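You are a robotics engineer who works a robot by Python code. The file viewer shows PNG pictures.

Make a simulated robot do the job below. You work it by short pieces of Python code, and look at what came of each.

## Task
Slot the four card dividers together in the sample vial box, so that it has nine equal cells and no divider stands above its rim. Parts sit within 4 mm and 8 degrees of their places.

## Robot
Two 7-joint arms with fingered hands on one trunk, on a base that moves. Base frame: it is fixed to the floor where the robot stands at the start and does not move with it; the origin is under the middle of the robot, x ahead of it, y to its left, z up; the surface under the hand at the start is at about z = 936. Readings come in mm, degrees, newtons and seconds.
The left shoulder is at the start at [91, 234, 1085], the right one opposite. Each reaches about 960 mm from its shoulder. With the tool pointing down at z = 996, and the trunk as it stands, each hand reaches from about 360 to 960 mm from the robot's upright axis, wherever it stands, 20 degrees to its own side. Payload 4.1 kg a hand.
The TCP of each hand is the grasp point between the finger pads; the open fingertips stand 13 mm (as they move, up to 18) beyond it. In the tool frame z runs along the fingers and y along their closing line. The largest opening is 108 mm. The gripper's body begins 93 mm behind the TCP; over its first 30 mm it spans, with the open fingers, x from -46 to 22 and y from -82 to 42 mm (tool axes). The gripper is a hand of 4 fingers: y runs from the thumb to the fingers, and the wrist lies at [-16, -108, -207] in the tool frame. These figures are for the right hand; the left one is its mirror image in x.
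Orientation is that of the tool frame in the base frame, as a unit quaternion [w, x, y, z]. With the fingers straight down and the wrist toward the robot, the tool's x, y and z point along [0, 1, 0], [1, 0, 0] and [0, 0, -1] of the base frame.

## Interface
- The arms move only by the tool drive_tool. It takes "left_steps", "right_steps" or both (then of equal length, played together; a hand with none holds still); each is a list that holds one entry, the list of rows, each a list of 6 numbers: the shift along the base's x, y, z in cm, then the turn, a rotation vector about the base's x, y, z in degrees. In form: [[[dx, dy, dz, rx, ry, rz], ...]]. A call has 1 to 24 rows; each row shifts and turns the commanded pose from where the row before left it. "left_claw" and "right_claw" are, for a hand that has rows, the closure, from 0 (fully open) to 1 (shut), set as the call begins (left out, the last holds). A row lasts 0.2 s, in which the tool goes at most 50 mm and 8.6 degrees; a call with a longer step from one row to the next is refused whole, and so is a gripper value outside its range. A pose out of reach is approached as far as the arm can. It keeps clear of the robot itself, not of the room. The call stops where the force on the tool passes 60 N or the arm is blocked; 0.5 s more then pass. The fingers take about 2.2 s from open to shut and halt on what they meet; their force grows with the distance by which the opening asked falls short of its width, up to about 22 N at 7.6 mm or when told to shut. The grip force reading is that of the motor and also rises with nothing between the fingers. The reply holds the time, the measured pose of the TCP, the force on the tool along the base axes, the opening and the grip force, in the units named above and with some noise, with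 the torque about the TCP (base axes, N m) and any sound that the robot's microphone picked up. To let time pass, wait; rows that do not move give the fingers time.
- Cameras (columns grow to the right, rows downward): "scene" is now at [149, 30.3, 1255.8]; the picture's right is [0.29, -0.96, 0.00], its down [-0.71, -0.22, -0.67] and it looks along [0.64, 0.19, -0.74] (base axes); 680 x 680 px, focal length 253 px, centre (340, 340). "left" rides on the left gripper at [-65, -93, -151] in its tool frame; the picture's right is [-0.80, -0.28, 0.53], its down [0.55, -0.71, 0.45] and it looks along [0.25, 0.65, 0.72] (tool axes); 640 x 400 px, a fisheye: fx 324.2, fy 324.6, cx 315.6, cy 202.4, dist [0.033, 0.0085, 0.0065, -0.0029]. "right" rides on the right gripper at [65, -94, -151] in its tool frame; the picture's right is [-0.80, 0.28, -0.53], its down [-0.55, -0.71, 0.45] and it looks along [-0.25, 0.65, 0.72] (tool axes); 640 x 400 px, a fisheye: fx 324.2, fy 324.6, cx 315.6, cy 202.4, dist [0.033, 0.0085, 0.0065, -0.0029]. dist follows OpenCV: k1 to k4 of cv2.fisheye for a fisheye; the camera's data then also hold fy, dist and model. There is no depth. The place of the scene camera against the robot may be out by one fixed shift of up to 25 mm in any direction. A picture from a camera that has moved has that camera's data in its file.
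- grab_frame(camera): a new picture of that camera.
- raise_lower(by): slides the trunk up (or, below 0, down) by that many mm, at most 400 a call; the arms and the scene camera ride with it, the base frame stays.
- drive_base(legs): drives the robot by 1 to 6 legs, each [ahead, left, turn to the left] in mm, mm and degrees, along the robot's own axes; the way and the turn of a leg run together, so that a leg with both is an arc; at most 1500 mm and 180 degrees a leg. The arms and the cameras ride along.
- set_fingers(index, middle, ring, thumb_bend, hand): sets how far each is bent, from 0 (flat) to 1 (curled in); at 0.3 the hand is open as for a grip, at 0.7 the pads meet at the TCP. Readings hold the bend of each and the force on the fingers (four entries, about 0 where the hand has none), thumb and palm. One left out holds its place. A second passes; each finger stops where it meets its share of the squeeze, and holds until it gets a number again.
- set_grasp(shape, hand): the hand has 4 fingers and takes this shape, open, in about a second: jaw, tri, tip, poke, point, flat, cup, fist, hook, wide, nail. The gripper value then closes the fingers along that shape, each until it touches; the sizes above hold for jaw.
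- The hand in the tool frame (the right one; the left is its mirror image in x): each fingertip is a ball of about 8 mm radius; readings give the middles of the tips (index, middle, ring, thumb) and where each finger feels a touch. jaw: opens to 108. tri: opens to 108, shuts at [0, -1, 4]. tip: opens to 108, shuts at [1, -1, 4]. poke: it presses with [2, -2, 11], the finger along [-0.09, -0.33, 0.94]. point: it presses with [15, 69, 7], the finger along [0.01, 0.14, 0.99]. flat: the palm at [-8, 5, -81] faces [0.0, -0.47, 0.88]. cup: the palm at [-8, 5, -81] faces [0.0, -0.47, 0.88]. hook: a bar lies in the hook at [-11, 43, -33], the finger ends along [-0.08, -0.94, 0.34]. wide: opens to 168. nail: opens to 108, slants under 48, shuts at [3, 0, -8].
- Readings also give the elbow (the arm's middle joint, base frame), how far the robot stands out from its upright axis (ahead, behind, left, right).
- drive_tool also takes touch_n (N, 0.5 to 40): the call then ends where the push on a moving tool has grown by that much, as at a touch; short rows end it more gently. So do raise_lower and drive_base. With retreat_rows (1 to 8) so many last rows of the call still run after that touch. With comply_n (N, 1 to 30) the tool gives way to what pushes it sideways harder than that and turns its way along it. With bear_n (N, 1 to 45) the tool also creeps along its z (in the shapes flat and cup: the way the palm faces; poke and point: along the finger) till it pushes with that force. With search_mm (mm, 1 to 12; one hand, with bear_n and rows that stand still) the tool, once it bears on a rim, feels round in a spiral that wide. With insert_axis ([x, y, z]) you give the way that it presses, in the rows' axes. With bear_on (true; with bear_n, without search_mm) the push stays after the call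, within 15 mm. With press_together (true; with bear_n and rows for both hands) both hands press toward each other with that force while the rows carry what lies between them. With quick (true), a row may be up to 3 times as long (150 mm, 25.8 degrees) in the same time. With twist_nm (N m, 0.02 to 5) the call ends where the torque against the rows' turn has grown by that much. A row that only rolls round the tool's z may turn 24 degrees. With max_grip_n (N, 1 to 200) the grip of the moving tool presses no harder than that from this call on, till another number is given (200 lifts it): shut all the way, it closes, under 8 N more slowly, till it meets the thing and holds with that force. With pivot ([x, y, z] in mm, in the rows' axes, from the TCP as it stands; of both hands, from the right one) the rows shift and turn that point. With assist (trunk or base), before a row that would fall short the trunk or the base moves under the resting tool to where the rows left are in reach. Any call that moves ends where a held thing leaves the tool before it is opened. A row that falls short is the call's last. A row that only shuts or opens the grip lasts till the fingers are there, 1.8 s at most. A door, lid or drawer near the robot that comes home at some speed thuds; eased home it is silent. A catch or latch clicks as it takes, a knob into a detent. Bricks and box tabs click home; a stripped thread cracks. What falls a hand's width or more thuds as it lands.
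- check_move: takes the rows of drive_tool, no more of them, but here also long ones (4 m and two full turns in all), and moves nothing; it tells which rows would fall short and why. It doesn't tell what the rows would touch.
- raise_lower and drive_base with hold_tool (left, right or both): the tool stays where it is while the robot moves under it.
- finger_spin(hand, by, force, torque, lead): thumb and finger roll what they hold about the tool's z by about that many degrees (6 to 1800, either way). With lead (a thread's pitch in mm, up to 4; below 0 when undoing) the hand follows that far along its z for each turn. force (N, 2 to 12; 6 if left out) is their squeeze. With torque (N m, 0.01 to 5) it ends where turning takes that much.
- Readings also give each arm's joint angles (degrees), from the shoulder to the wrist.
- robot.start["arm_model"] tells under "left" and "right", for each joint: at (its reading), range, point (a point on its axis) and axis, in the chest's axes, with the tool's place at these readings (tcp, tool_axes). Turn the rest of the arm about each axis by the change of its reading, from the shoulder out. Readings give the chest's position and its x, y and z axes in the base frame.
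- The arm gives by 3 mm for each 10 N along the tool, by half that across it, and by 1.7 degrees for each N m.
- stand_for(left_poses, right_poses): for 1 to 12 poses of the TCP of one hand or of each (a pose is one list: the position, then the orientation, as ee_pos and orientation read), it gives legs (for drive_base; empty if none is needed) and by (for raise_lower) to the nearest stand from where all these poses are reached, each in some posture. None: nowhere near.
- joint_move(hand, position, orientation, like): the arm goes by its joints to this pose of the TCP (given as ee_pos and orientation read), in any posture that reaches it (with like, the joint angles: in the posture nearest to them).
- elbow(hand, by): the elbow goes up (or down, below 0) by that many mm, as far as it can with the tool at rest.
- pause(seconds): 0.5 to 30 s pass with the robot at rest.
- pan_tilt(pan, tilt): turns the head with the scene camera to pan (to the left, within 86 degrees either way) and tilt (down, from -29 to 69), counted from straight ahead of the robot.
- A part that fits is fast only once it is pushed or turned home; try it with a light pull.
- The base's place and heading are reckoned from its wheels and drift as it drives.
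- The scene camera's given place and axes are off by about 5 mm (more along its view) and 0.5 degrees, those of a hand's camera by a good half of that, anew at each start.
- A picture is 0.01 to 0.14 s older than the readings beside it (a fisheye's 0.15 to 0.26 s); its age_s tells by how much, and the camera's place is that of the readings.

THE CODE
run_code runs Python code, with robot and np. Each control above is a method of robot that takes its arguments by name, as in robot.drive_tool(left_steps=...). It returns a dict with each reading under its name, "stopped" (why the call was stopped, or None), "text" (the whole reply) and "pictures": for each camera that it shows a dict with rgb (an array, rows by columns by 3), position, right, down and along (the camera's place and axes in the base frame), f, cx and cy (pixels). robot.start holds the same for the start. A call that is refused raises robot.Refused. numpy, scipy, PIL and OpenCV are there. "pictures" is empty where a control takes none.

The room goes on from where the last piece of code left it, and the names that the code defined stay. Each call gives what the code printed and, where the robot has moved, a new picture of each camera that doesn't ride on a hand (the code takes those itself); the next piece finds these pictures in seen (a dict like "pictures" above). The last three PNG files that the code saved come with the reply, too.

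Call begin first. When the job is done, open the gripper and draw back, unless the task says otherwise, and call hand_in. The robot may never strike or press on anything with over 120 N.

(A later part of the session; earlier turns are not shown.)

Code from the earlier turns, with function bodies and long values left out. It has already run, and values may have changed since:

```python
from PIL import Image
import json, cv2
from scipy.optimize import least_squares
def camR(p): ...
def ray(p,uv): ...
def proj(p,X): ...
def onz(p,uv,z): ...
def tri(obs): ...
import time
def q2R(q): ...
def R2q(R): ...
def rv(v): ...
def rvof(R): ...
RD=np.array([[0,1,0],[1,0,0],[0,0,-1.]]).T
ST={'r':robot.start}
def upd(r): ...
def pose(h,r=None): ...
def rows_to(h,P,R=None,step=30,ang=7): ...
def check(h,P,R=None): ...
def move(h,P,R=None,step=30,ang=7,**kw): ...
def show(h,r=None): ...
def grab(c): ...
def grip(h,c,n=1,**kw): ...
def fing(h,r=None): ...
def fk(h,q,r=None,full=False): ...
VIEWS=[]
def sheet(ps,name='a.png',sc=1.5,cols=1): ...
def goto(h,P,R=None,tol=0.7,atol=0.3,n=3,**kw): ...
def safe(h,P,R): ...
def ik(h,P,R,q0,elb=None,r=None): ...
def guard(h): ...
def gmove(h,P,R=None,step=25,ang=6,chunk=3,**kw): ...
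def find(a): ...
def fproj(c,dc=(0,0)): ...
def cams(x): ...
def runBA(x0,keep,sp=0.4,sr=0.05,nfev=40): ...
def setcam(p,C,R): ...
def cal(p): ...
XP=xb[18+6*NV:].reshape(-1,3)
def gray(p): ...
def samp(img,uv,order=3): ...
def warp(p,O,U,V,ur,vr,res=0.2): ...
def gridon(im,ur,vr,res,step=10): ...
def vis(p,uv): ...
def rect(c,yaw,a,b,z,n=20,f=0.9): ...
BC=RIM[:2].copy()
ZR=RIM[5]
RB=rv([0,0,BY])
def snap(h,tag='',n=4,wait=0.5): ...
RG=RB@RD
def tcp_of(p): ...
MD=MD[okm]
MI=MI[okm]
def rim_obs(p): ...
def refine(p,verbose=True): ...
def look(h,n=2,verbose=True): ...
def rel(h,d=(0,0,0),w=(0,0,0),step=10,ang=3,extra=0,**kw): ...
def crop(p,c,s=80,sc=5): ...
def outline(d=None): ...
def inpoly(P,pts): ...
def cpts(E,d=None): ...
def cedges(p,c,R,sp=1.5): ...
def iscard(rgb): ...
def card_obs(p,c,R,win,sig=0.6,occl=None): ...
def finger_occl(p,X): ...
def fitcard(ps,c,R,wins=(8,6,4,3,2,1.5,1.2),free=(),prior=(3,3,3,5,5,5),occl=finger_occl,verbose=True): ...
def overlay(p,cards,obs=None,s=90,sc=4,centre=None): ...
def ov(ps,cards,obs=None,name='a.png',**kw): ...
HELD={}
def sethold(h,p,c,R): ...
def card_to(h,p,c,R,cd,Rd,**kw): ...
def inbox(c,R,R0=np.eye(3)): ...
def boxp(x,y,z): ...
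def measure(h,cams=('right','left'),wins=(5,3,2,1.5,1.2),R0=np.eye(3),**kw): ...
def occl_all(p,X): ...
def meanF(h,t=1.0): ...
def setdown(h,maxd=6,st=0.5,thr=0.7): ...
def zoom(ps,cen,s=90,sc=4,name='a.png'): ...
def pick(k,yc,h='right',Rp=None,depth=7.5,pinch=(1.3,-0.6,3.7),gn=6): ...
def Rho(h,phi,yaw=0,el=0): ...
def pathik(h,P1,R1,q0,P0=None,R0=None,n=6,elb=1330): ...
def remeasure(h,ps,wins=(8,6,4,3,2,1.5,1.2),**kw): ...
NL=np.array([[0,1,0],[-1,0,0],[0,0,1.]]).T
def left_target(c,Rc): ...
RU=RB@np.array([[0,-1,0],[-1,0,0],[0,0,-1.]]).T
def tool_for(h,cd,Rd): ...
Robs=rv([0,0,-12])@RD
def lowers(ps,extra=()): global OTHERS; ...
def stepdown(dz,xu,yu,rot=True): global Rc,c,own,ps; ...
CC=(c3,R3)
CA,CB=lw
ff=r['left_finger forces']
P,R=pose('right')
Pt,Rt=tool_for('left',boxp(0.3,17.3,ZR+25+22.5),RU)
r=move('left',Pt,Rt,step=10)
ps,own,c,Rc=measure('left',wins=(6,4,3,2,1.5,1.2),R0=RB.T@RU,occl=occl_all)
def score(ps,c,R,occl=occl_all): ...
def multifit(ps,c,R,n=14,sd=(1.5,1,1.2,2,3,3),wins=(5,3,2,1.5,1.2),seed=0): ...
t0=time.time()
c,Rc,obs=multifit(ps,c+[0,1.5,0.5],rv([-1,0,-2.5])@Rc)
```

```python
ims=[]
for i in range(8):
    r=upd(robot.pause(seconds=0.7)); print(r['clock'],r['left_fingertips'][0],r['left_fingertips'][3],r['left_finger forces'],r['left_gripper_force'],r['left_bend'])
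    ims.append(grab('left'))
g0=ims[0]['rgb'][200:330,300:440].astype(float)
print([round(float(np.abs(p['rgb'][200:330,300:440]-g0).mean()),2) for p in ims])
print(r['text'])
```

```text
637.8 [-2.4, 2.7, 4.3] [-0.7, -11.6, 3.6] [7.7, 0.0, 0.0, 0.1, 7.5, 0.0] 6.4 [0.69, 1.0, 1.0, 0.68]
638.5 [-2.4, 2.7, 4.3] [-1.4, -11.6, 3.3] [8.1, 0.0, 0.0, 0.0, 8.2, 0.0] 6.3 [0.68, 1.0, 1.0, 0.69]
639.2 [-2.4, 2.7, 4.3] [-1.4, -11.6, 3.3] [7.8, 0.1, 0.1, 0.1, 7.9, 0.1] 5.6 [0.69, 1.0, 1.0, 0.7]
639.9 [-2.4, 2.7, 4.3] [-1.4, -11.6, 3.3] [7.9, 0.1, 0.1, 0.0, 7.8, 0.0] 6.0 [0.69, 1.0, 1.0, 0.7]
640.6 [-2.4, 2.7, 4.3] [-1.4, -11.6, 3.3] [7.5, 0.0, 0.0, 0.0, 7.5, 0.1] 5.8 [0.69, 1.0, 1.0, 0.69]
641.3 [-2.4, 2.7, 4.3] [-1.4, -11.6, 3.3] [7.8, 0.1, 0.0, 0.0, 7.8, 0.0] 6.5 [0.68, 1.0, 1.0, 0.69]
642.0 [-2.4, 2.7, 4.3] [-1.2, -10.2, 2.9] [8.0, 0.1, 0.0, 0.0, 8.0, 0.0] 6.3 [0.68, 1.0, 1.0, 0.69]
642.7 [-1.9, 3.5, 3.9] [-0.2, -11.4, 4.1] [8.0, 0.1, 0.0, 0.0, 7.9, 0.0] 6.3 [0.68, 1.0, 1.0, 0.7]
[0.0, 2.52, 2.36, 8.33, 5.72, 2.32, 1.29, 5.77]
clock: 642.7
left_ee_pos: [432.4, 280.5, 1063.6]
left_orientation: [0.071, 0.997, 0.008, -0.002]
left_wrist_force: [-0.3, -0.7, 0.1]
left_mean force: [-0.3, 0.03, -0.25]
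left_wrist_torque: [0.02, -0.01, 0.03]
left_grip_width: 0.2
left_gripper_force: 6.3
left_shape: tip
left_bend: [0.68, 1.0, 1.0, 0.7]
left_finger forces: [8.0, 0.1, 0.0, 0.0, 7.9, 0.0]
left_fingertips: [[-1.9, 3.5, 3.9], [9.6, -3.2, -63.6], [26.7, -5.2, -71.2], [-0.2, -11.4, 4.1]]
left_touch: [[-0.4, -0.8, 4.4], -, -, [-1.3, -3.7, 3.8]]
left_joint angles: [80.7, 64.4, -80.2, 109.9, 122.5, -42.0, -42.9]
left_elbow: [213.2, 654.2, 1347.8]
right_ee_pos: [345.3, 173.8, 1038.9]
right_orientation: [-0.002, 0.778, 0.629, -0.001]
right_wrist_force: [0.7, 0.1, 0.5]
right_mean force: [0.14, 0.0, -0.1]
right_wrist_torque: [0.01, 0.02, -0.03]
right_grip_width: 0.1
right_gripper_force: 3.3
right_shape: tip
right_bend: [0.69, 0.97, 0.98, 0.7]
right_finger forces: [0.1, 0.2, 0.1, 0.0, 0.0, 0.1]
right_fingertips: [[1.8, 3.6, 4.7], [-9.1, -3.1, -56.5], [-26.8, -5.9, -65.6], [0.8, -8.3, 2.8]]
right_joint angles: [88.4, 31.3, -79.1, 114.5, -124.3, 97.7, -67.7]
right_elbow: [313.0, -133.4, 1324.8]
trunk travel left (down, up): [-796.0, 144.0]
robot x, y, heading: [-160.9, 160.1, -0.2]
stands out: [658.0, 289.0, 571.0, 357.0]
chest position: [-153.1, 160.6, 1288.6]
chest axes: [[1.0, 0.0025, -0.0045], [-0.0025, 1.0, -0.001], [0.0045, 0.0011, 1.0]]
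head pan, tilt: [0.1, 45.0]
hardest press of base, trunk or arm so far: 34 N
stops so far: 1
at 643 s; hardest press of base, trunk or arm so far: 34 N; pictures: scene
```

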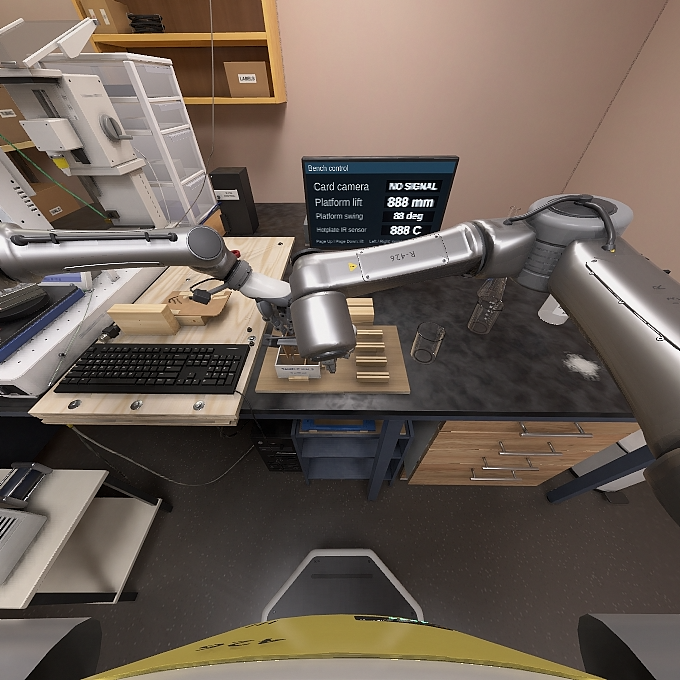

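```python
g=lambda p:cv2.GaussianBlur(p['rgb'][205:300,345:430].astype(np.float32).mean(2),(0,0),0.7)
a0=g(ims[0])
for p in ims:
    W=np.eye(2,3,dtype=np.float32); cc,W=cv2.findTransformECC(a0,g(p),W,cv2.MOTION_TRANSLATION); print(round(cc,4),W[:,2],round(float(g(p).mean()),1))
for i in range(3):
    ps,own,c,Rc=measure('left',wins=(4,3,2,1.5,1.2),R0=RB.T@RU,occl=occl_all); fing('left'); upd(robot.pause(seconds=2))
```

```text
1.0 [ 0. -0.] 82.7
0.9991 [0.01 0.07] 84.8
0.9998 [0.   0.02] 80.6
0.9998 [-0.02  0.03] 91.0
0.9998 [-0.03 -0.  ] 88.3
0.9998 [-0.02 -0.02] 80.7
0.9996 [-0.02 -0.04] 82.2
0.9993 [-0.   -0.04] 88.4
refine right 92 94 [-1.45 -0.25  0.33 -0.04 -0.05  0.  ] rms 0.85
refine left 19 78 [-1.11 -0.7   0.32 -0.07  0.1   0.01] rms 0.85
fit n [(176, 315), (155, 331)] rms [0.28 0.42] shift [ 0.27 -0.09 -0.07 -0.02 -0.51 -0.49] sd [0.03 0.04 0.06 0.11 0.06 0.05] {}
in hand [-1.84 -3.78 18.4 ] [2.83 0.35 5.27]
in box frame [  -1.54   18.24 1045.16] [-5.26 -0.58 -3.37]
left tip w 0.2 gf 5.5 bend [0.68, 1.0, 1.0, 0.69] tips [[-1.9, 3.5, 3.9], [9.6, -3.2, -63.6], [26.7, -5.2, -71.2], [-1.4, -10.4, 3.1]] ff [7.5, 0.1, 0.1, 0.0, 7.6, 0.0]
refine right 94 94 [-1.45 -0.25  0.36 -0.04 -0.05  0.01] rms 0.85
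refine left 16 78 [-1.13 -0.74  0.28 -0.07  0.1   0.01] rms 0.76
fit n [(178, 315), (156, 331)] rms [0.28 0.46] shift [-0.01  0.01 -0.05 -0.01 -0.02 -0.01] sd [0.03 0.04 0.06 0.11 0.06 0.05] {}
in hand [-1.86 -3.79 18.35] [2.85 0.34 5.26]
in box frame [  -1.56   18.22 1045.16] [-5.23 -0.57 -3.37]
left tip w 0.2 gf 5.9 bend [0.68, 1.0, 1.0, 0.69] tips [[-1.9, 3.5, 3.9], [9.6, -3.2, -63.6], [26.7, -5.2, -71.2], [-1.4, -10.4, 3.1]] ff [7.4, 0.0, 0.1, 0.1, 7.3, 0.0]
refine right 84 94 [-1.41 -0.2   0.38 -0.05 -0.04  0.  ] rms 0.85
refine left 19 78 [-1.1  -0.72  0.3  -0.06  0.1   0.  ] rms 0.87
fit n [(176, 315), (155, 331)] rms [0.31 0.45] shift [ 0.01  0.01 -0.03  0.03 -0.1  -0.04] sd [0.03 0.04 0.06 0.11 0.06 0.05] {}
in hand [-1.87 -3.78 18.32] [2.95 0.37 5.22]
in box frame [  -1.56   18.24 1045.21] [-5.13 -0.59 -3.33]
left tip w 0.2 gf 6.0 bend [0.68, 1.0, 1.0, 0.69] tips [[-1.9, 3.5, 3.9], [9.6, -3.2, -63.6], [26.7, -5.2, -71.2], [-1.4, -10.4, 3.1]] ff [7.4, 0.1, 0.1, 0.1, 7.4, 0.1]
at 652 s; hardest press of base, trunk or arm so far: 34 N; pictures: scene, a.png
```

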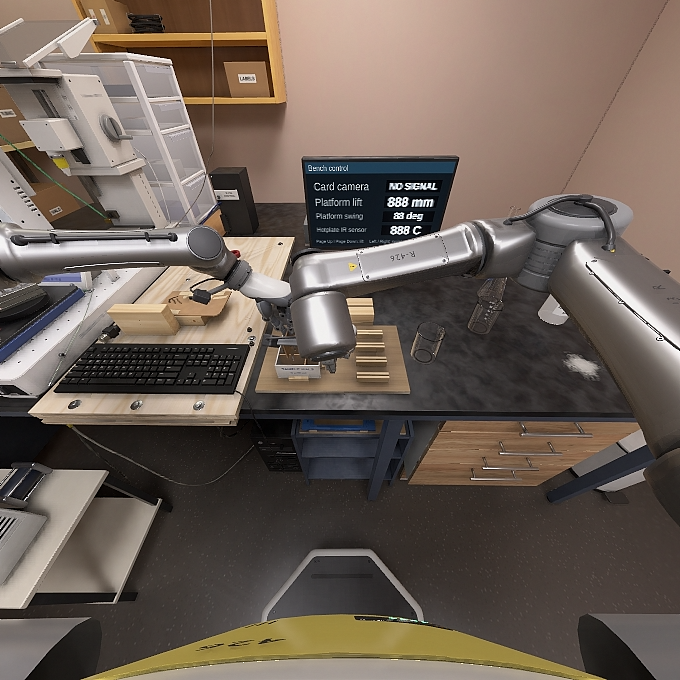

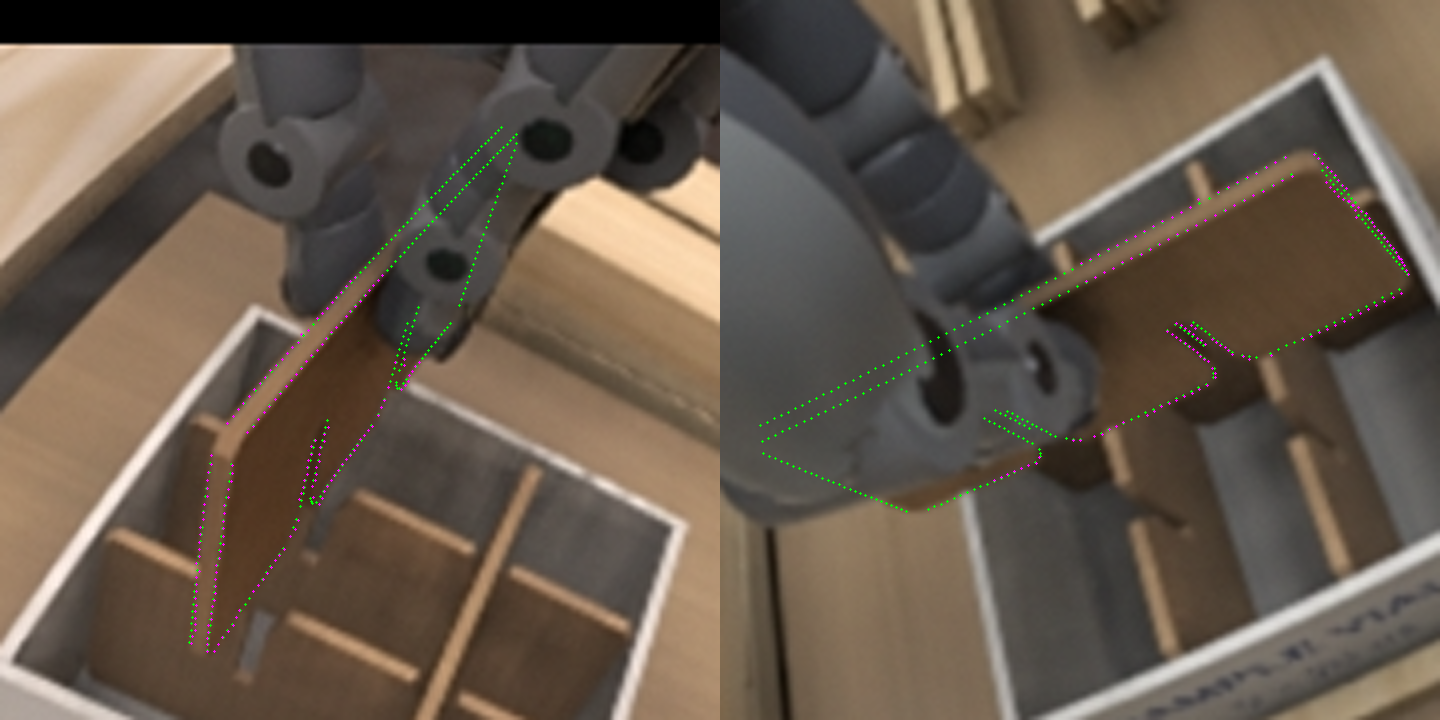

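```python
inb=(np.abs(XP[:,0]-BC[0])<58)&(np.abs(XP[:,1]-BC[1])<58)&(XP[:,2]>950)
k=~inb[MI]; MD=MD[k]; MI=MI[k]
def boxshift(ids):
    global rim_obs
    keep=rim_obs; rim_obs=lambda p:[]
    try: qs=[refine(cal(VIEWS[i]),False) for i in ids]
    finally: rim_obs=keep
    ob=[rim_obs(q) for q in qs]
    def res(x):
        e=[]
        for q,o in zip(qs,ob):
            if not o: continue
            X=np.array([a[0] for a in o]); X=(X-np.r_[BC,0])@rv([0,0,x[2]]).T+np.r_[BC+x[:2],0]
            e.append(((proj(q,X)-np.array([a[1] for a in o]))*np.array([a[2] for a in o])).sum(1))
        return np.concatenate(e)
    return least_squares(res,np.zeros(3),loss='cauchy',f_scale=0.4).x
ids=[p['id'] for p in VIEWS if p['hand']=='right' and p.get('clock',0)>470 and p['position'][0]<300]
for i in ids[::3]: print(i,VIEWS[i]['clock'],boxshift([i]))
card_to('left',own,c,Rc,boxp(0.2,17.3,ZR+8+22.5),RU,step=2,ang=0.7); show('left'); fing('left')
upd(robot.pause(seconds=2))
ps,own,c,Rc=measure('left',wins=(6,4,3,2,1.5,1.2),R0=RB.T@RU,occl=occl_all); fing('left')
```

```text
94 472.8 [ 0.2   0.17 -0.08]
100 482.2 [ 0.21  0.1  -0.05]
106 493.3 [ 0.44 -0.04  0.05]
112 507.0 [ 0.91 -0.07  0.06]
130 637.1 [0.74 0.19 0.13]
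136 649.7 [1.05 0.19 0.13]
move [  2.03  -2.51 -16.99] [5.14 0.52 3.33]
left t 653.8 pos [ 435.1  277.4 1045.7] rot vs down [ -2.85  -1.78 -86.08] F [0.4, 0.4, -0.2] w 0.2 gf 6.3 J [83.6, 62.4, -85.7, 111.1, 114.9, -40.0, -33.5]
left tip w 0.2 gf 6.3 bend [0.68, 1.0, 1.0, 0.69] tips [[-1.9, 3.5, 3.9], [9.6, -3.2, -63.6], [26.7, -5.2, -71.2], [-1.0, -9.8, 2.8]] ff [7.0, 0.0, 0.0, 0.1, 6.8, 0.0]
refine right 83 89 [-1.41 -0.18  0.43 -0.05 -0.04 -0.  ] rms 0.88
refine left 34 75 [-1.61 -0.57  0.42 -0.13  0.    0.03] rms 0.8
fit n [(189, 315), (175, 331)] rms [0.31 0.41] shift [ 0.25  0.06  0.14  0.67 -1.73 -0.71] sd [0.02 0.04 0.07 0.12 0.05 0.04] {}
in hand [-1.95 -3.54 18.48] [4.65 1.14 4.53]
in box frame [  -0.12   16.39 1027.95] [ 1.58 -0.45  0.29]
left tip w 0.2 gf 6.3 bend [0.68, 1.0, 1.0, 0.69] tips [[-1.9, 3.5, 3.9], [9.6, -3.2, -63.6], [26.7, -5.2, -71.2], [-1.0, -9.8, 2.8]] ff [7.3, 0.0, 0.0, 0.0, 7.3, 0.0]
at 657 s; hardest press of base, trunk or arm so far: 34 N; pictures: scene, a.png
```

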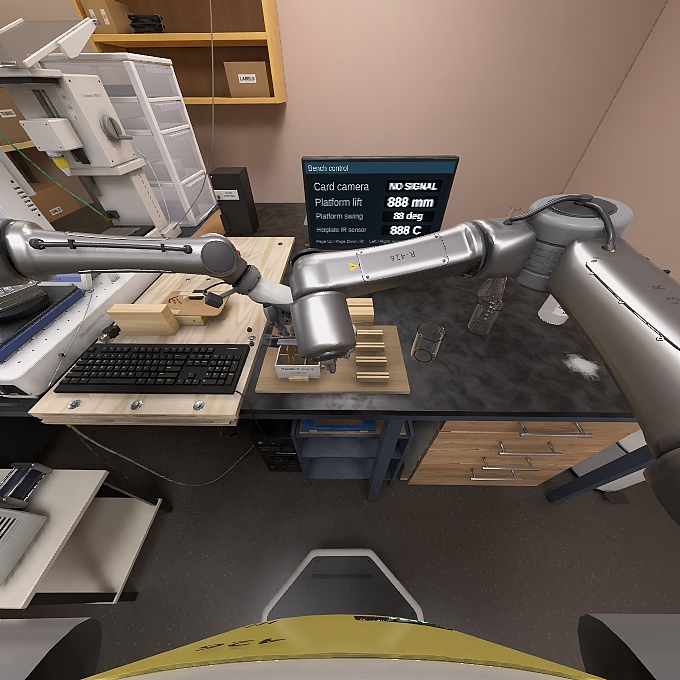

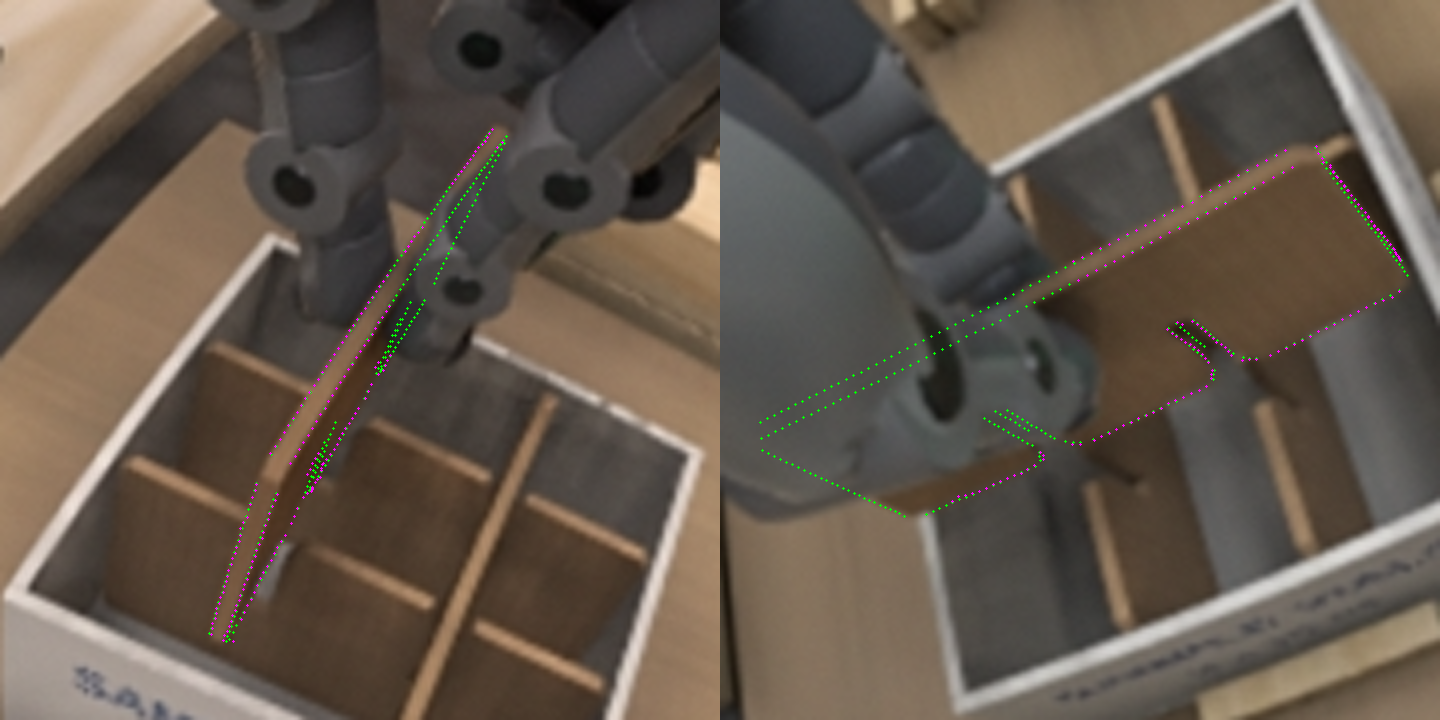

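```python
BC=BC+np.array([0.8,0.05])
CA=(CA[0]+[0.7,0,0],CA[1]); CB=(CB[0]+[0.7,0,0],CB[1]); CC=(CC[0]+[0.7,0,0],CC[1]); OTHERS=[CA,CB,CC]
ps,own,c,Rc=measure('left',wins=(4,3,2,1.5,1.2),R0=RB.T@RU,occl=occl_all)
lw=lowers(ps,[(c,Rc),CC]); CA,CB=lw; OTHERS=[CA,CB,CC]
YU=float((inbox(*CA)[0][1]+inbox(*CB)[0][1])/2+17.4); XU=float((inbox(*CA)[0][0]+inbox(*CB)[0][0])/2); print(XU,YU)
card_to('left',own,c,Rc,boxp(XU*0.5,YU,ZR+2+22.5),RU,step=1,ang=0.4); fing('left')
ps,own,c,Rc=measure('left',wins=(4,3,2,1.5,1.2),R0=RB.T@RU,occl=occl_all)
```

```text
refine right 86 89 [-0.66  0.    0.51 -0.07 -0.02 -0.02] rms 0.78
refine left 36 75 [-0.84 -0.58  0.45 -0.1  -0.03  0.  ] rms 0.72
fit n [(179, 315), (173, 331)] rms [0.31 0.42] shift [-0.18  0.08 -0.15 -0.21  0.66  0.54] sd [0.03 0.03 0.07 0.12 0.05 0.04] {}
in hand [-2.02 -3.72 18.31] [4.   0.88 5.06]
in box frame [  -0.23   16.56 1028.12] [ 0.95 -0.26 -0.28]
  lower [ 17.76  -0.11 974.48] [ 0.18  0.22 -0.02] [165, 112]
  lower [-17.26  -0.5  974.38] [ 0.12  0.4  -0.37] [222, 113]
0.25099595208225267 17.09592394092327
move [ 0.46  0.85 -5.67] [-0.95  0.27  0.28]
left tip w 0.2 gf 6.3 bend [0.68, 1.0, 1.0, 0.69] tips [[-1.9, 3.5, 3.9], [9.6, -3.2, -63.6], [26.7, -5.2, -71.2], [-1.0, -9.8, 2.8]] ff [7.2, 0.0, 0.0, 0.0, 7.3, 0.0]
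refine right 86 89 [-0.64  0.05  0.58 -0.06 -0.01 -0.02] rms 0.76
refine left 44 75 [-0.09 -0.96  0.43 -0.08  0.01  0.02] rms 0.8
fit n [(179, 315), (158, 331)] rms [0.34 0.42] shift [-0.08  0.03 -0.12 -0.07 -0.08  0.03] sd [0.03 0.03 0.07 0.12 0.05 0.04] {}
in hand [-2.04 -3.79 18.19] [4.08 0.81 5.09]
in box frame [   0.47   16.58 1023.1 ] [-0.08 -0.1   0.21]
at 660 s; hardest press of base, trunk or arm so far: 34 N; pictures: scene, a.png
```

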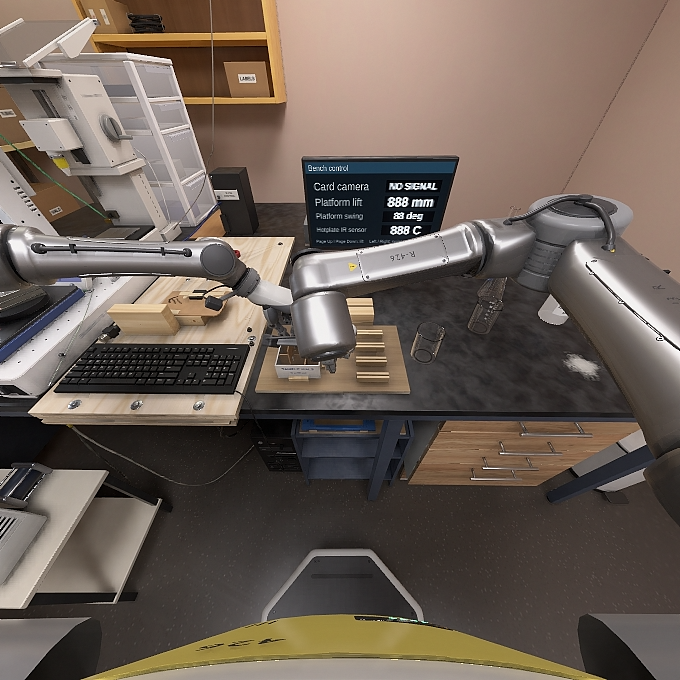

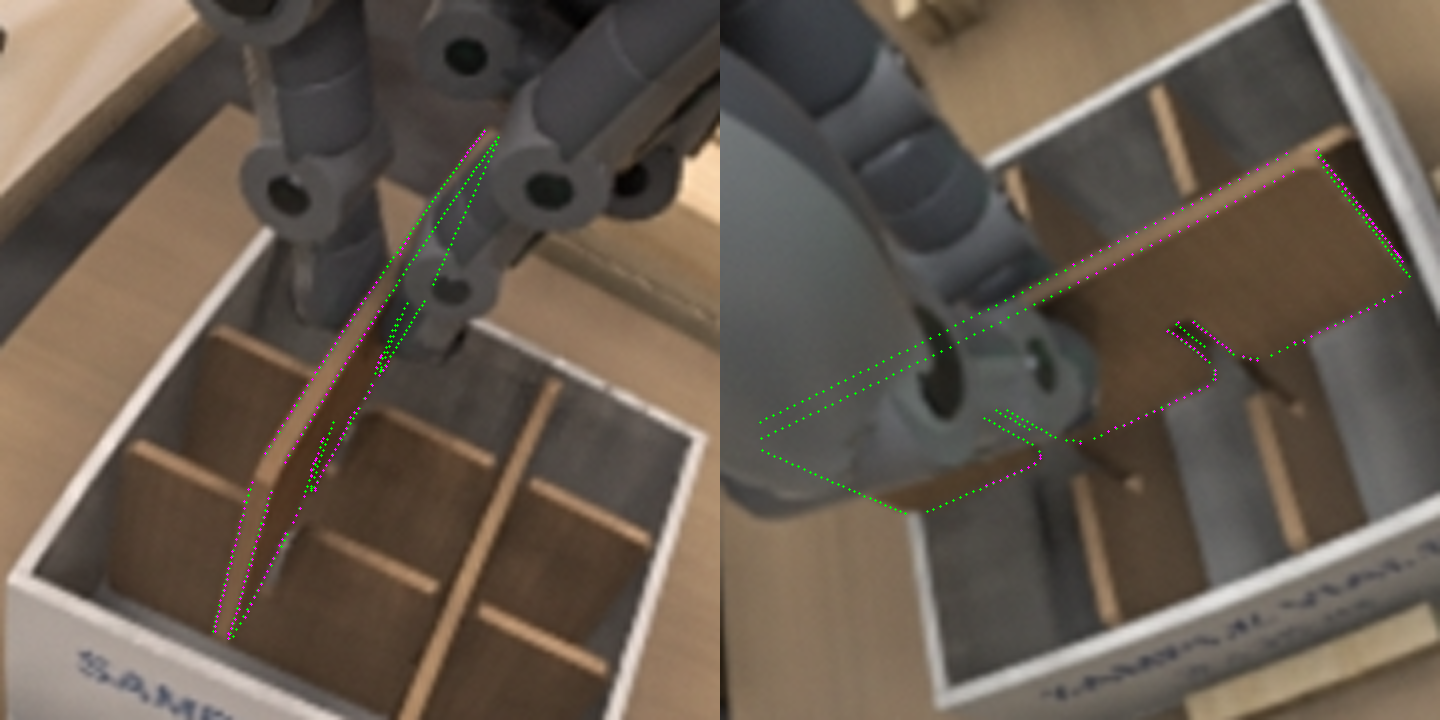

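```python
for dz in [7,7,7,6,6]:
    b=inbox(c,Rc)[0]
    r=stepdown(dz,(b[0]+0.1)/2,(b[1]+YU)/2,rot=np.abs(rvof(RU@Rc.T)).max()>0.8)
    if r['stopped'] or np.linalg.norm(own['left_F'])>1.2: break
lw=lowers(ps,[(c,Rc),CC]); ov(ps,[(c,Rc)]+lw,name='a.png',centre=boxp(0,10,1000))
```

```text
dz 7 F [0.26, -0.32, 0.03] [7.3, 0.1, 0.0, 0.0, 7.2, 0.0]
in hand [-2.06 -3.86 18.25] [4.02 0.81 5.08]
  card [   0.5    16.27 1015.5 ] [-0.19 -0.09  0.21] [168, 153] F [ 0.27 -0.15  0.15]
dz 7 F [-0.14, 0.45, -0.16] [7.3, 0.1, 0.0, 0.1, 7.3, 0.1]
in hand [-1.91 -3.75 18.07] [4.25 0.98 5.13]
  card [   0.26   17.3  1008.88] [ 0.15 -0.31  0.2 ] [156, 141] F [-0.09 -0.03 -0.04]
dz 7 F [0.1, -0.04, 0.15] [7.2, 0.1, 0.1, 0.1, 7.2, 0.0]
in hand [-1.98 -3.76 18.18] [4.26 0.78 5.14]
  card [   0.49   17.52 1001.5 ] [ 0.12 -0.1   0.17] [133, 120] F [-0.04 -0.12  0.01]
dz 6 F [-0.08, 0.06, 0.16] [7.0, 0.0, 0.1, 0.0, 7.1, 0.0]
in hand [-2.01 -3.7  18.1 ] [4.77 0.76 4.83]
  card [  0.45  16.75 995.21] [ 0.59 -0.01  0.49] [119, 92] F [-0.08 -0.15  0.28]
dz 6 F [-0.18, 0.25, 0.14] [6.6, 0.0, 0.0, 0.0, 6.7, 0.1]
in hand [-1.89 -3.5  18.09] [5.51 0.67 4.57]
  card [  0.14  17.05 987.86] [1.31 0.12 0.75] [105, 79] F [-0.07 -0.    0.15]
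  lower [ 17.64  -0.64 974.53] [0.23 0.17 0.1 ] [84, 29]
  lower [-17.45  -0.97 974.37] [ 0.2   0.42 -0.25] [226, 107]
at 678 s; hardest press of base, trunk or arm so far: 34 N; pictures: scene, a.png
```

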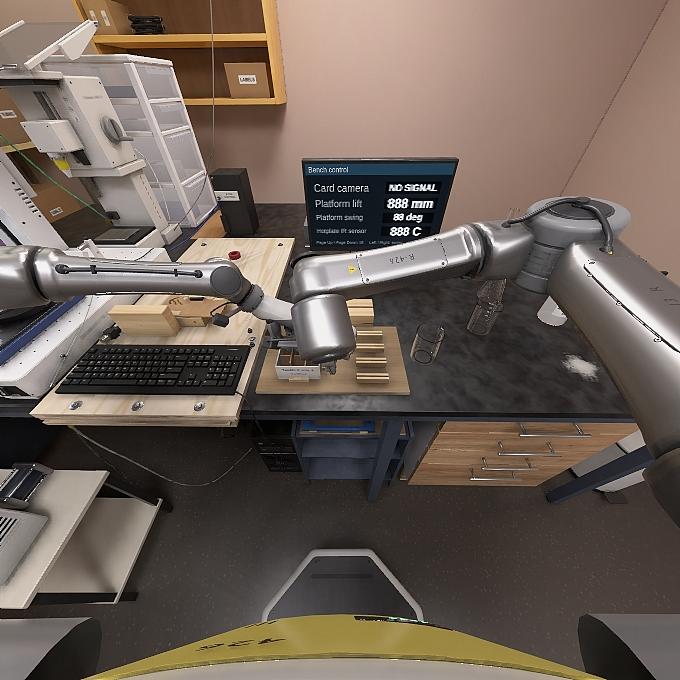

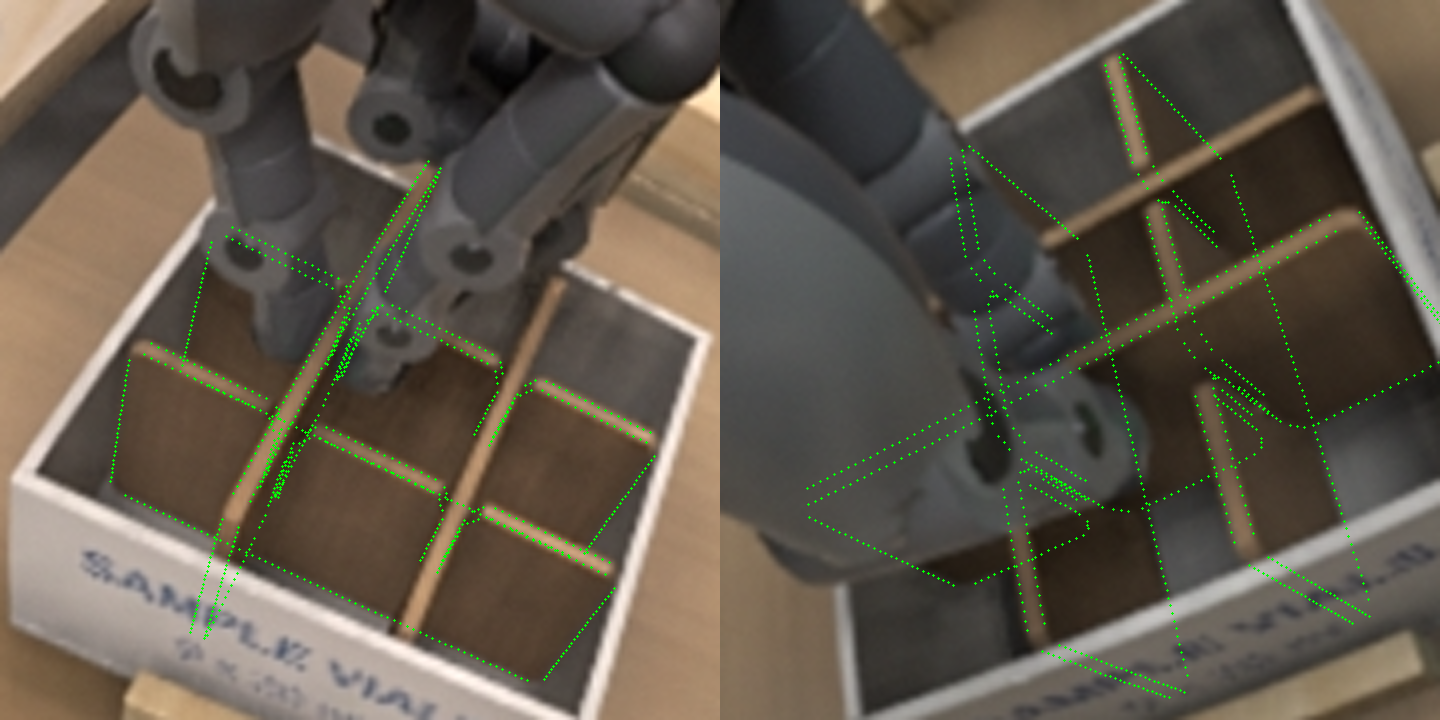

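```python
r=rel('left',[0,0.1,-6],[-0.6,0,-0.4],step=1,touch_n=2,extra=4); print(r.get('left_mean force'))
r=rel('left',[0,0,-5],step=1,touch_n=2,extra=4); print(r.get('left_mean force'))
setdown('left',5,thr=0.9)
ps,own,c,Rc=measure('left',wins=(3,2,1.5,1.2),R0=RB.T@RU,occl=occl_all)
```

```text
[-0.09, 0.2, 0.01]
[0.07, -0.05, -0.17]
0.5 [ 0.1  -0.01  0.14] [434.6, 277.7, 995.1] [6.9, 0.1, 0.0, 0.0, 6.9, 0.0]
1.0 [ 0.07 -0.25  0.02] [434.8, 279.4, 995.4] [6.9, 0.0, 0.1, 0.1, 6.8, 0.1]
1.5 [ 0.3  -0.01  0.02] [434.7, 279.4, 995.4] [6.8, 0.1, 0.1, 0.0, 6.8, 0.0]
2.0 [0.06 0.01 0.25] [434.9, 278.9, 993.5] [6.8, 0.0, 0.0, 0.1, 6.9, 0.1]
2.5 [ 0.15 -0.06  0.09] [434.9, 278.9, 993.4] [6.8, 0.0, 0.0, 0.0, 6.8, 0.1]
3.0 [ 0.27 -0.17  1.59] [434.3, 279.7, 992.3] [6.9, 0.0, 0.1, 0.1, 7.1, 0.0]
refine right 86 78 [-0.82 -0.12  0.53 -0.05 -0.02 -0.01] rms 0.75
refine left 39 68 [-0.23 -0.85  0.04  0.02  0.01  0.04] rms 0.73
fit n [(92, 315), (78, 331)] rms [0.18 0.18] shift [ 0.35  0.09  0.1  -0.08  0.63  0.19] sd [0.04 0.1  0.11 0.2  0.09 0.05] {}
in hand [-2.   -3.17 18.23] [4.88 0.56 4.75]
in box frame [ -0.34  17.05 974.24] [0.34 0.25 0.24]
at 696 s; hardest press of base, trunk or arm so far: 34 N; pictures: scene, a.png
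```

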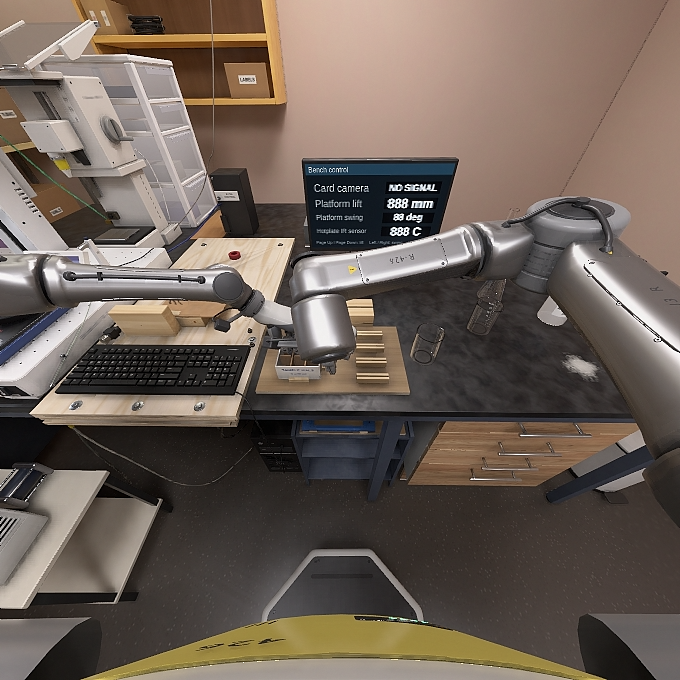

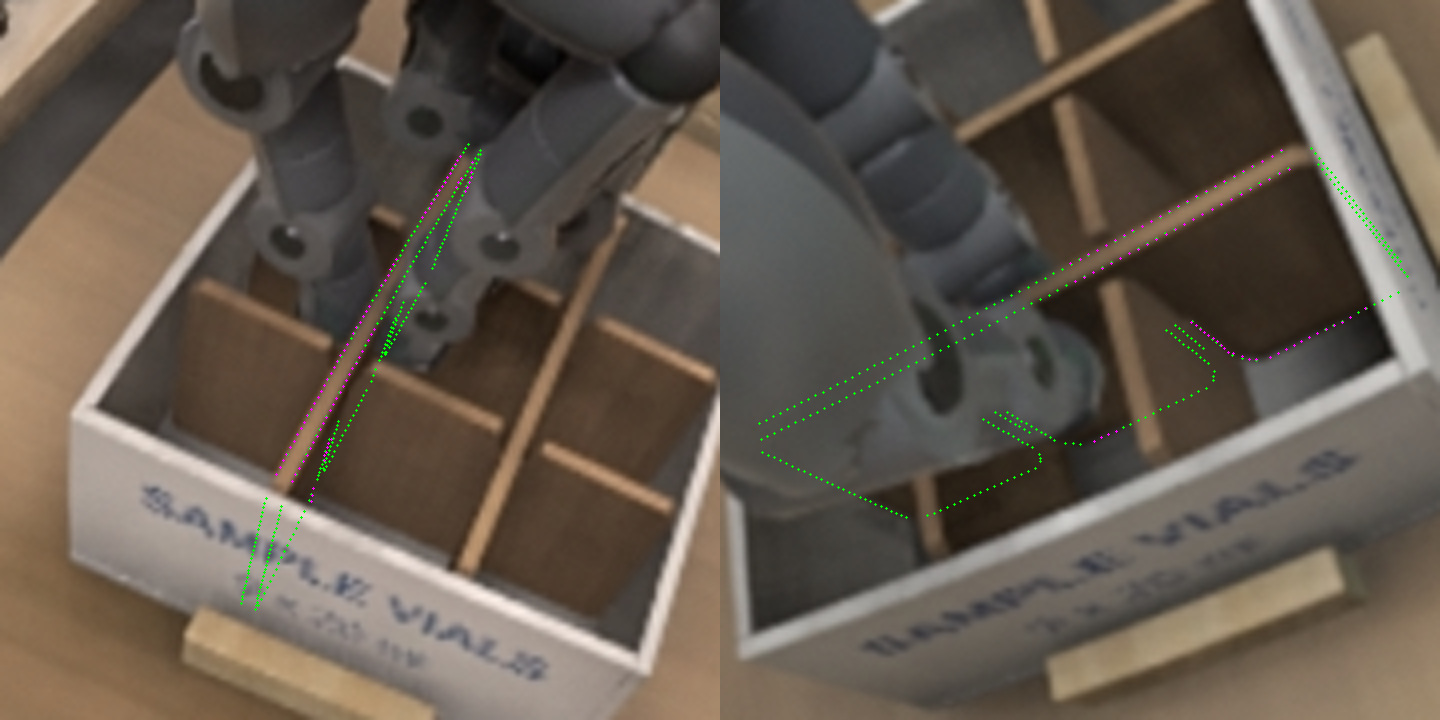

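```python
CD=(c,Rc)
grip('left',1.0,n=3,max_grip_n=2); print(meanF('left'))
grip('left',0.94,n=3); print(meanF('left')); fing('left')
rel('left',[0,0,20],step=1.5); rel('left',[0,0,55],step=8); show('left')
gmove('left',[500,215,1075]); show('left')
ps=look(['right','left'])
gmove('left',[490,330,1120]); gmove('left',[480,400,1160],rv([0,0,-50])@RD)
gmove('right',[400,170,1070],RG); gmove('right',[520,195,1060],RG); ps.append(look('right'))
gmove('right',[440,130,1060],rv([0,0,25])@RD); ps.append(look('right'))
cards=dict(A=CA,B=CB,C=CC,D=CD)
for k in cards:
    OTHERS=[v for kk,v in cards.items() if kk!=k]
    a_,b_,obs=fitcard(ps,*cards[k],wins=(3,2,1.5,1.2),occl=occl_all,verbose=False); cards[k]=(a_,b_)
    top=(a_+np.array([[0,u,w] for u in(-50,50) for w in(-22.5,22.5)])@b_.T)[:,2].max()
    print(k,*inbox(a_,b_,np.eye(3) if k in 'AB' else RB.T@RU),'top vs rim',round(top-ZR,2),[len(o['E']) for o in obs])
zoom(ps[:2],boxp(0,0,985),name='a.png'); zoom(ps[2:],boxp(0,0,985),s=100,sc=3.6,name='b.png')
Image.fromarray(gridon(warp(ps[2],boxp(0,0,996.7),-RB[:,1],-RB[:,0],(-65,65),(-65,65),0.15),(-65,65),(-65,65),0.15)).save('c.png')
```

```text
[-0.14 -0.16  0.62]
[ 0.18  0.04 -0.21]
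left tip w 7.0 gf 0.0 bend [0.67, 0.93, 0.95, 0.68] tips [[-1.0, 11.9, 4.4], [8.9, -3.5, -51.0], [26.5, -6.8, -59.9], [-0.1, -12.1, 3.5]] ff [0.1, 0.0, 0.1, 0.0, 0.2, 0.1]
left t 705.9 pos [ 434.4  278.3 1067.5] rot vs down [ -4.1   -2.85 -85.82] F [-0.5, -0.1, -0.2] w 7.0 gf 0.1 J [83.7, 63.8, -82.7, 111.1, 117.7, -42.0, -34.4]
left t 707.8 pos [ 499.3  215.9 1075. ] rot vs down [ -4.19  -2.76 -85.82] F [-0.1, -0.2, -0.6] w 7.0 gf 0.0 J [86.1, 50.9, -81.0, 95.0, 119.7, -46.2, -36.1]
refine right 82 100 [-1.17 -0.77  0.89 -0.05 -0.01  0.05] rms 0.73
refine left 49 84 [ 0.31 -1.32  0.26 -0.08  0.01  0.08] rms 0.66
refine right 186 64 [ 0.15 -0.93  0.03  0.11  0.07  0.13] rms 0.7
refine right 235 100 [-0.54 -1.36 -0.16 -0.08  0.02  0.07] rms 0.63
A [ 17.4   -0.85 974.56] [0.02 0.11 0.02] top vs rim -0.84 [174, 151, 225, 166]
B [-17.78  -0.89 974.48] [0.07 0.29 0.07] top vs rim -0.87 [232, 162, 162, 162]
C [ -0.39 -17.97 974.56] [2.08 0.06 0.15] top vs rim -0.82 [149, 224, 170, 183]
D [ -0.29  17.02 974.55] [ 2.61 -0.05  0.04] top vs rim -0.84 [147, 222, 171, 182]
at 721 s; hardest press of base, trunk or arm so far: 34 N; pictures: scene, a.png, b.png, c.png
```

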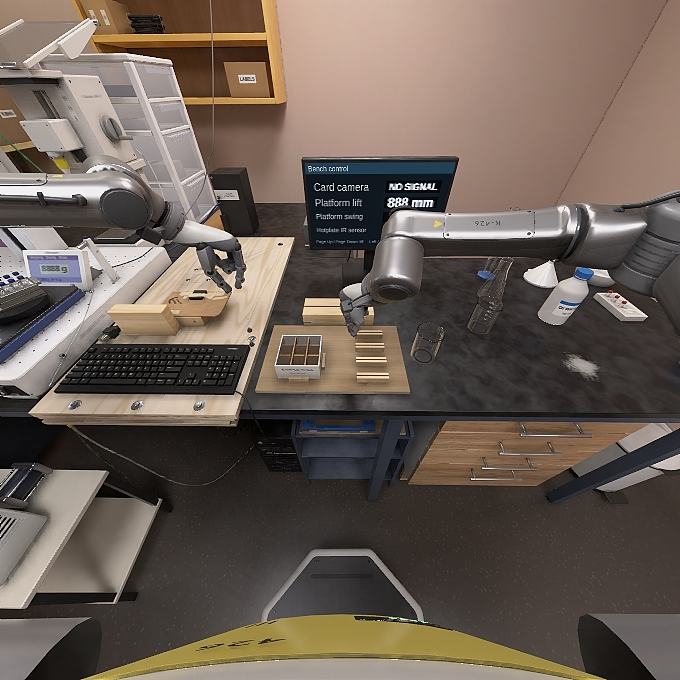

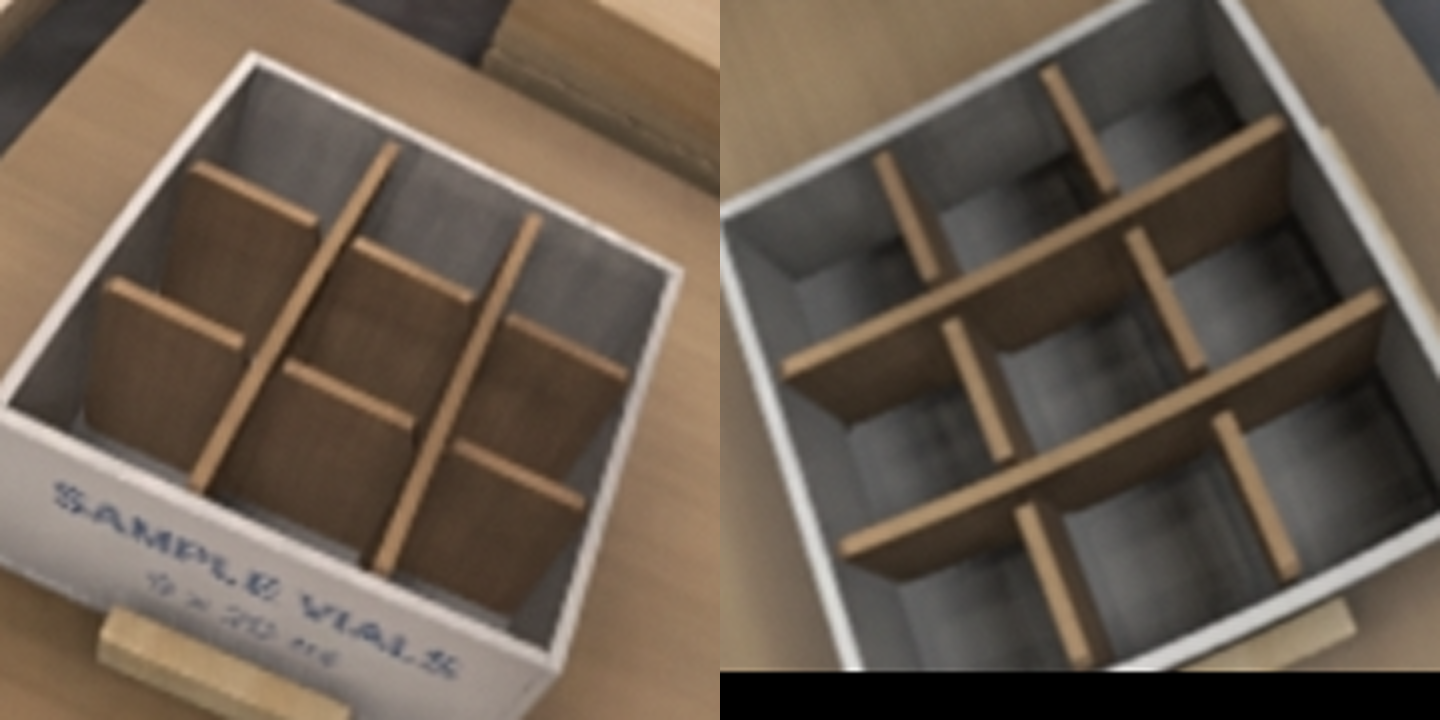

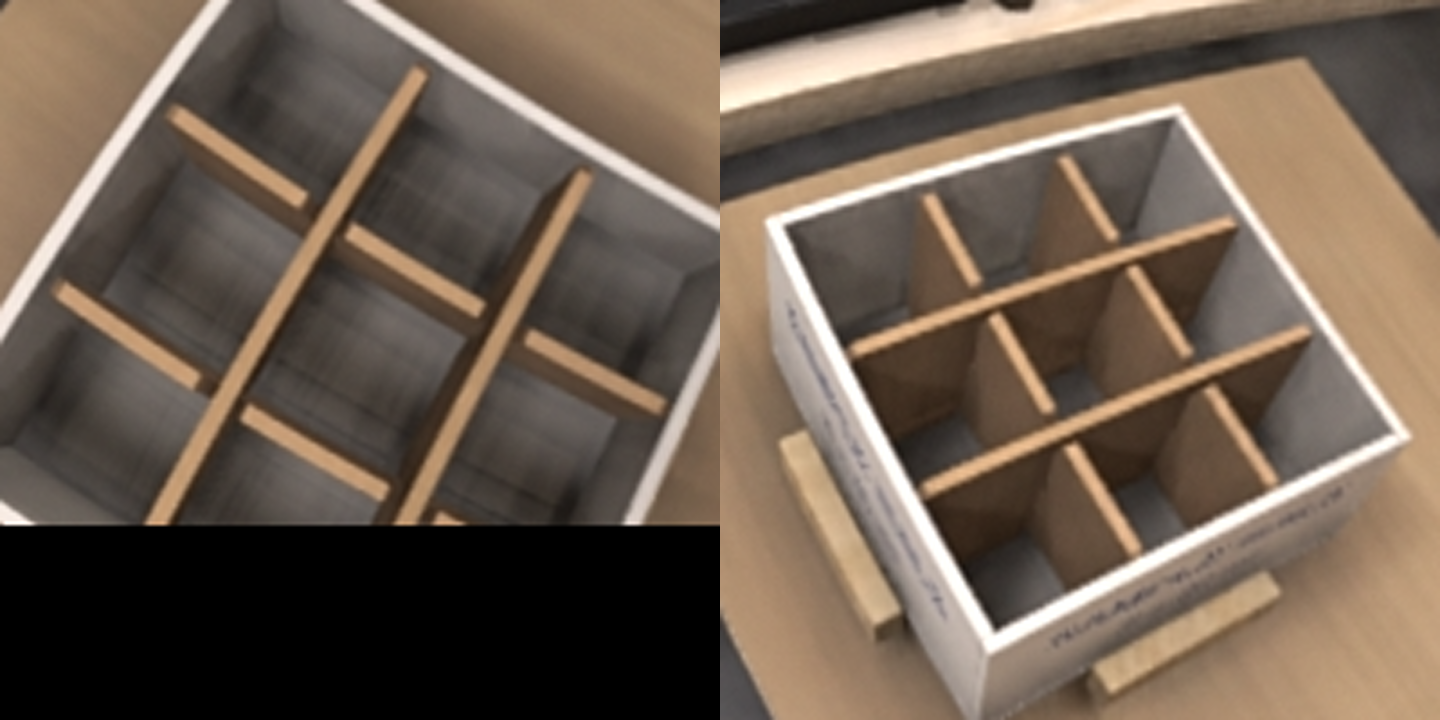

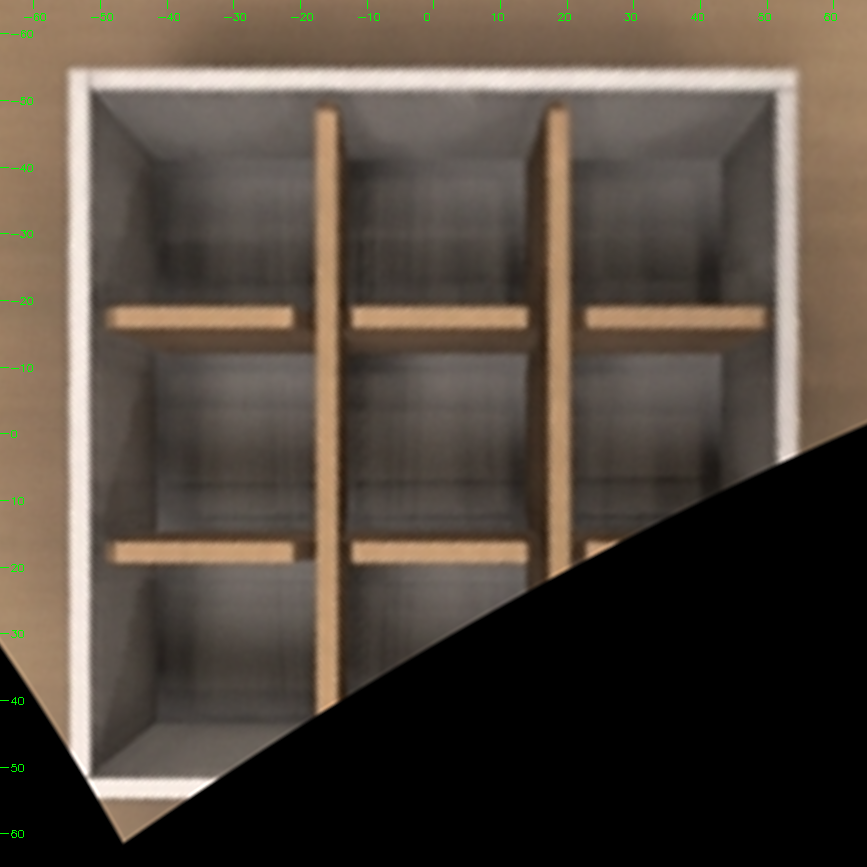

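```python
gmove('right',[430,100,1160],RG); gmove('right',[400,-20,1220],RD)
gmove('left',[440,420,1230],rv([0,0,-20])@RD)
for h in ['left','right']:
    upd(robot.set_grasp(shape='jaw',hand=h)); grip(h,0.0,max_grip_n=200); show(h)
r=upd(robot.pause(seconds=3))
s=grab('scene'); l=grab('left')
Image.fromarray(s['rgb'][230:440,20:560]).resize((1620,630),Image.LANCZOS).save('a.png'); sheet([l],'b.png',2)
print(r['text'][-200:])
```

```text
left t 729.8 pos [ 441.9  421.3 1229.1] rot vs down [ -0.08   0.41 -19.63] F [-0.5, -0.2, -0.1] w 105.8 gf 0.1 J [102.5, 86.3, -91.2, 127.9, 80.7, -53.9, 50.5]
right t 731.2 pos [ 401.1  -20.6 1219.7] rot vs down [-0.08  0.08  0.16] F [-0.1, 0.3, -0.2] w 107.8 gf 0.0 J [94.1, 72.6, -69.5, 116.6, -103.1, 79.2, -112.6]
-154.0, 158.8, 1291.2]
chest axes: [[1.0, 0.0025, -0.0038], [-0.0025, 1.0, -0.0003], [0.0038, 0.0003, 1.0]]
head pan, tilt: [0.1, 45.0]
hardest press of base, trunk or arm so far: 34 N
stops so far: 1
at 734 s; hardest press of base, trunk or arm so far: 34 N; pictures: scene, a.png, b.png
```

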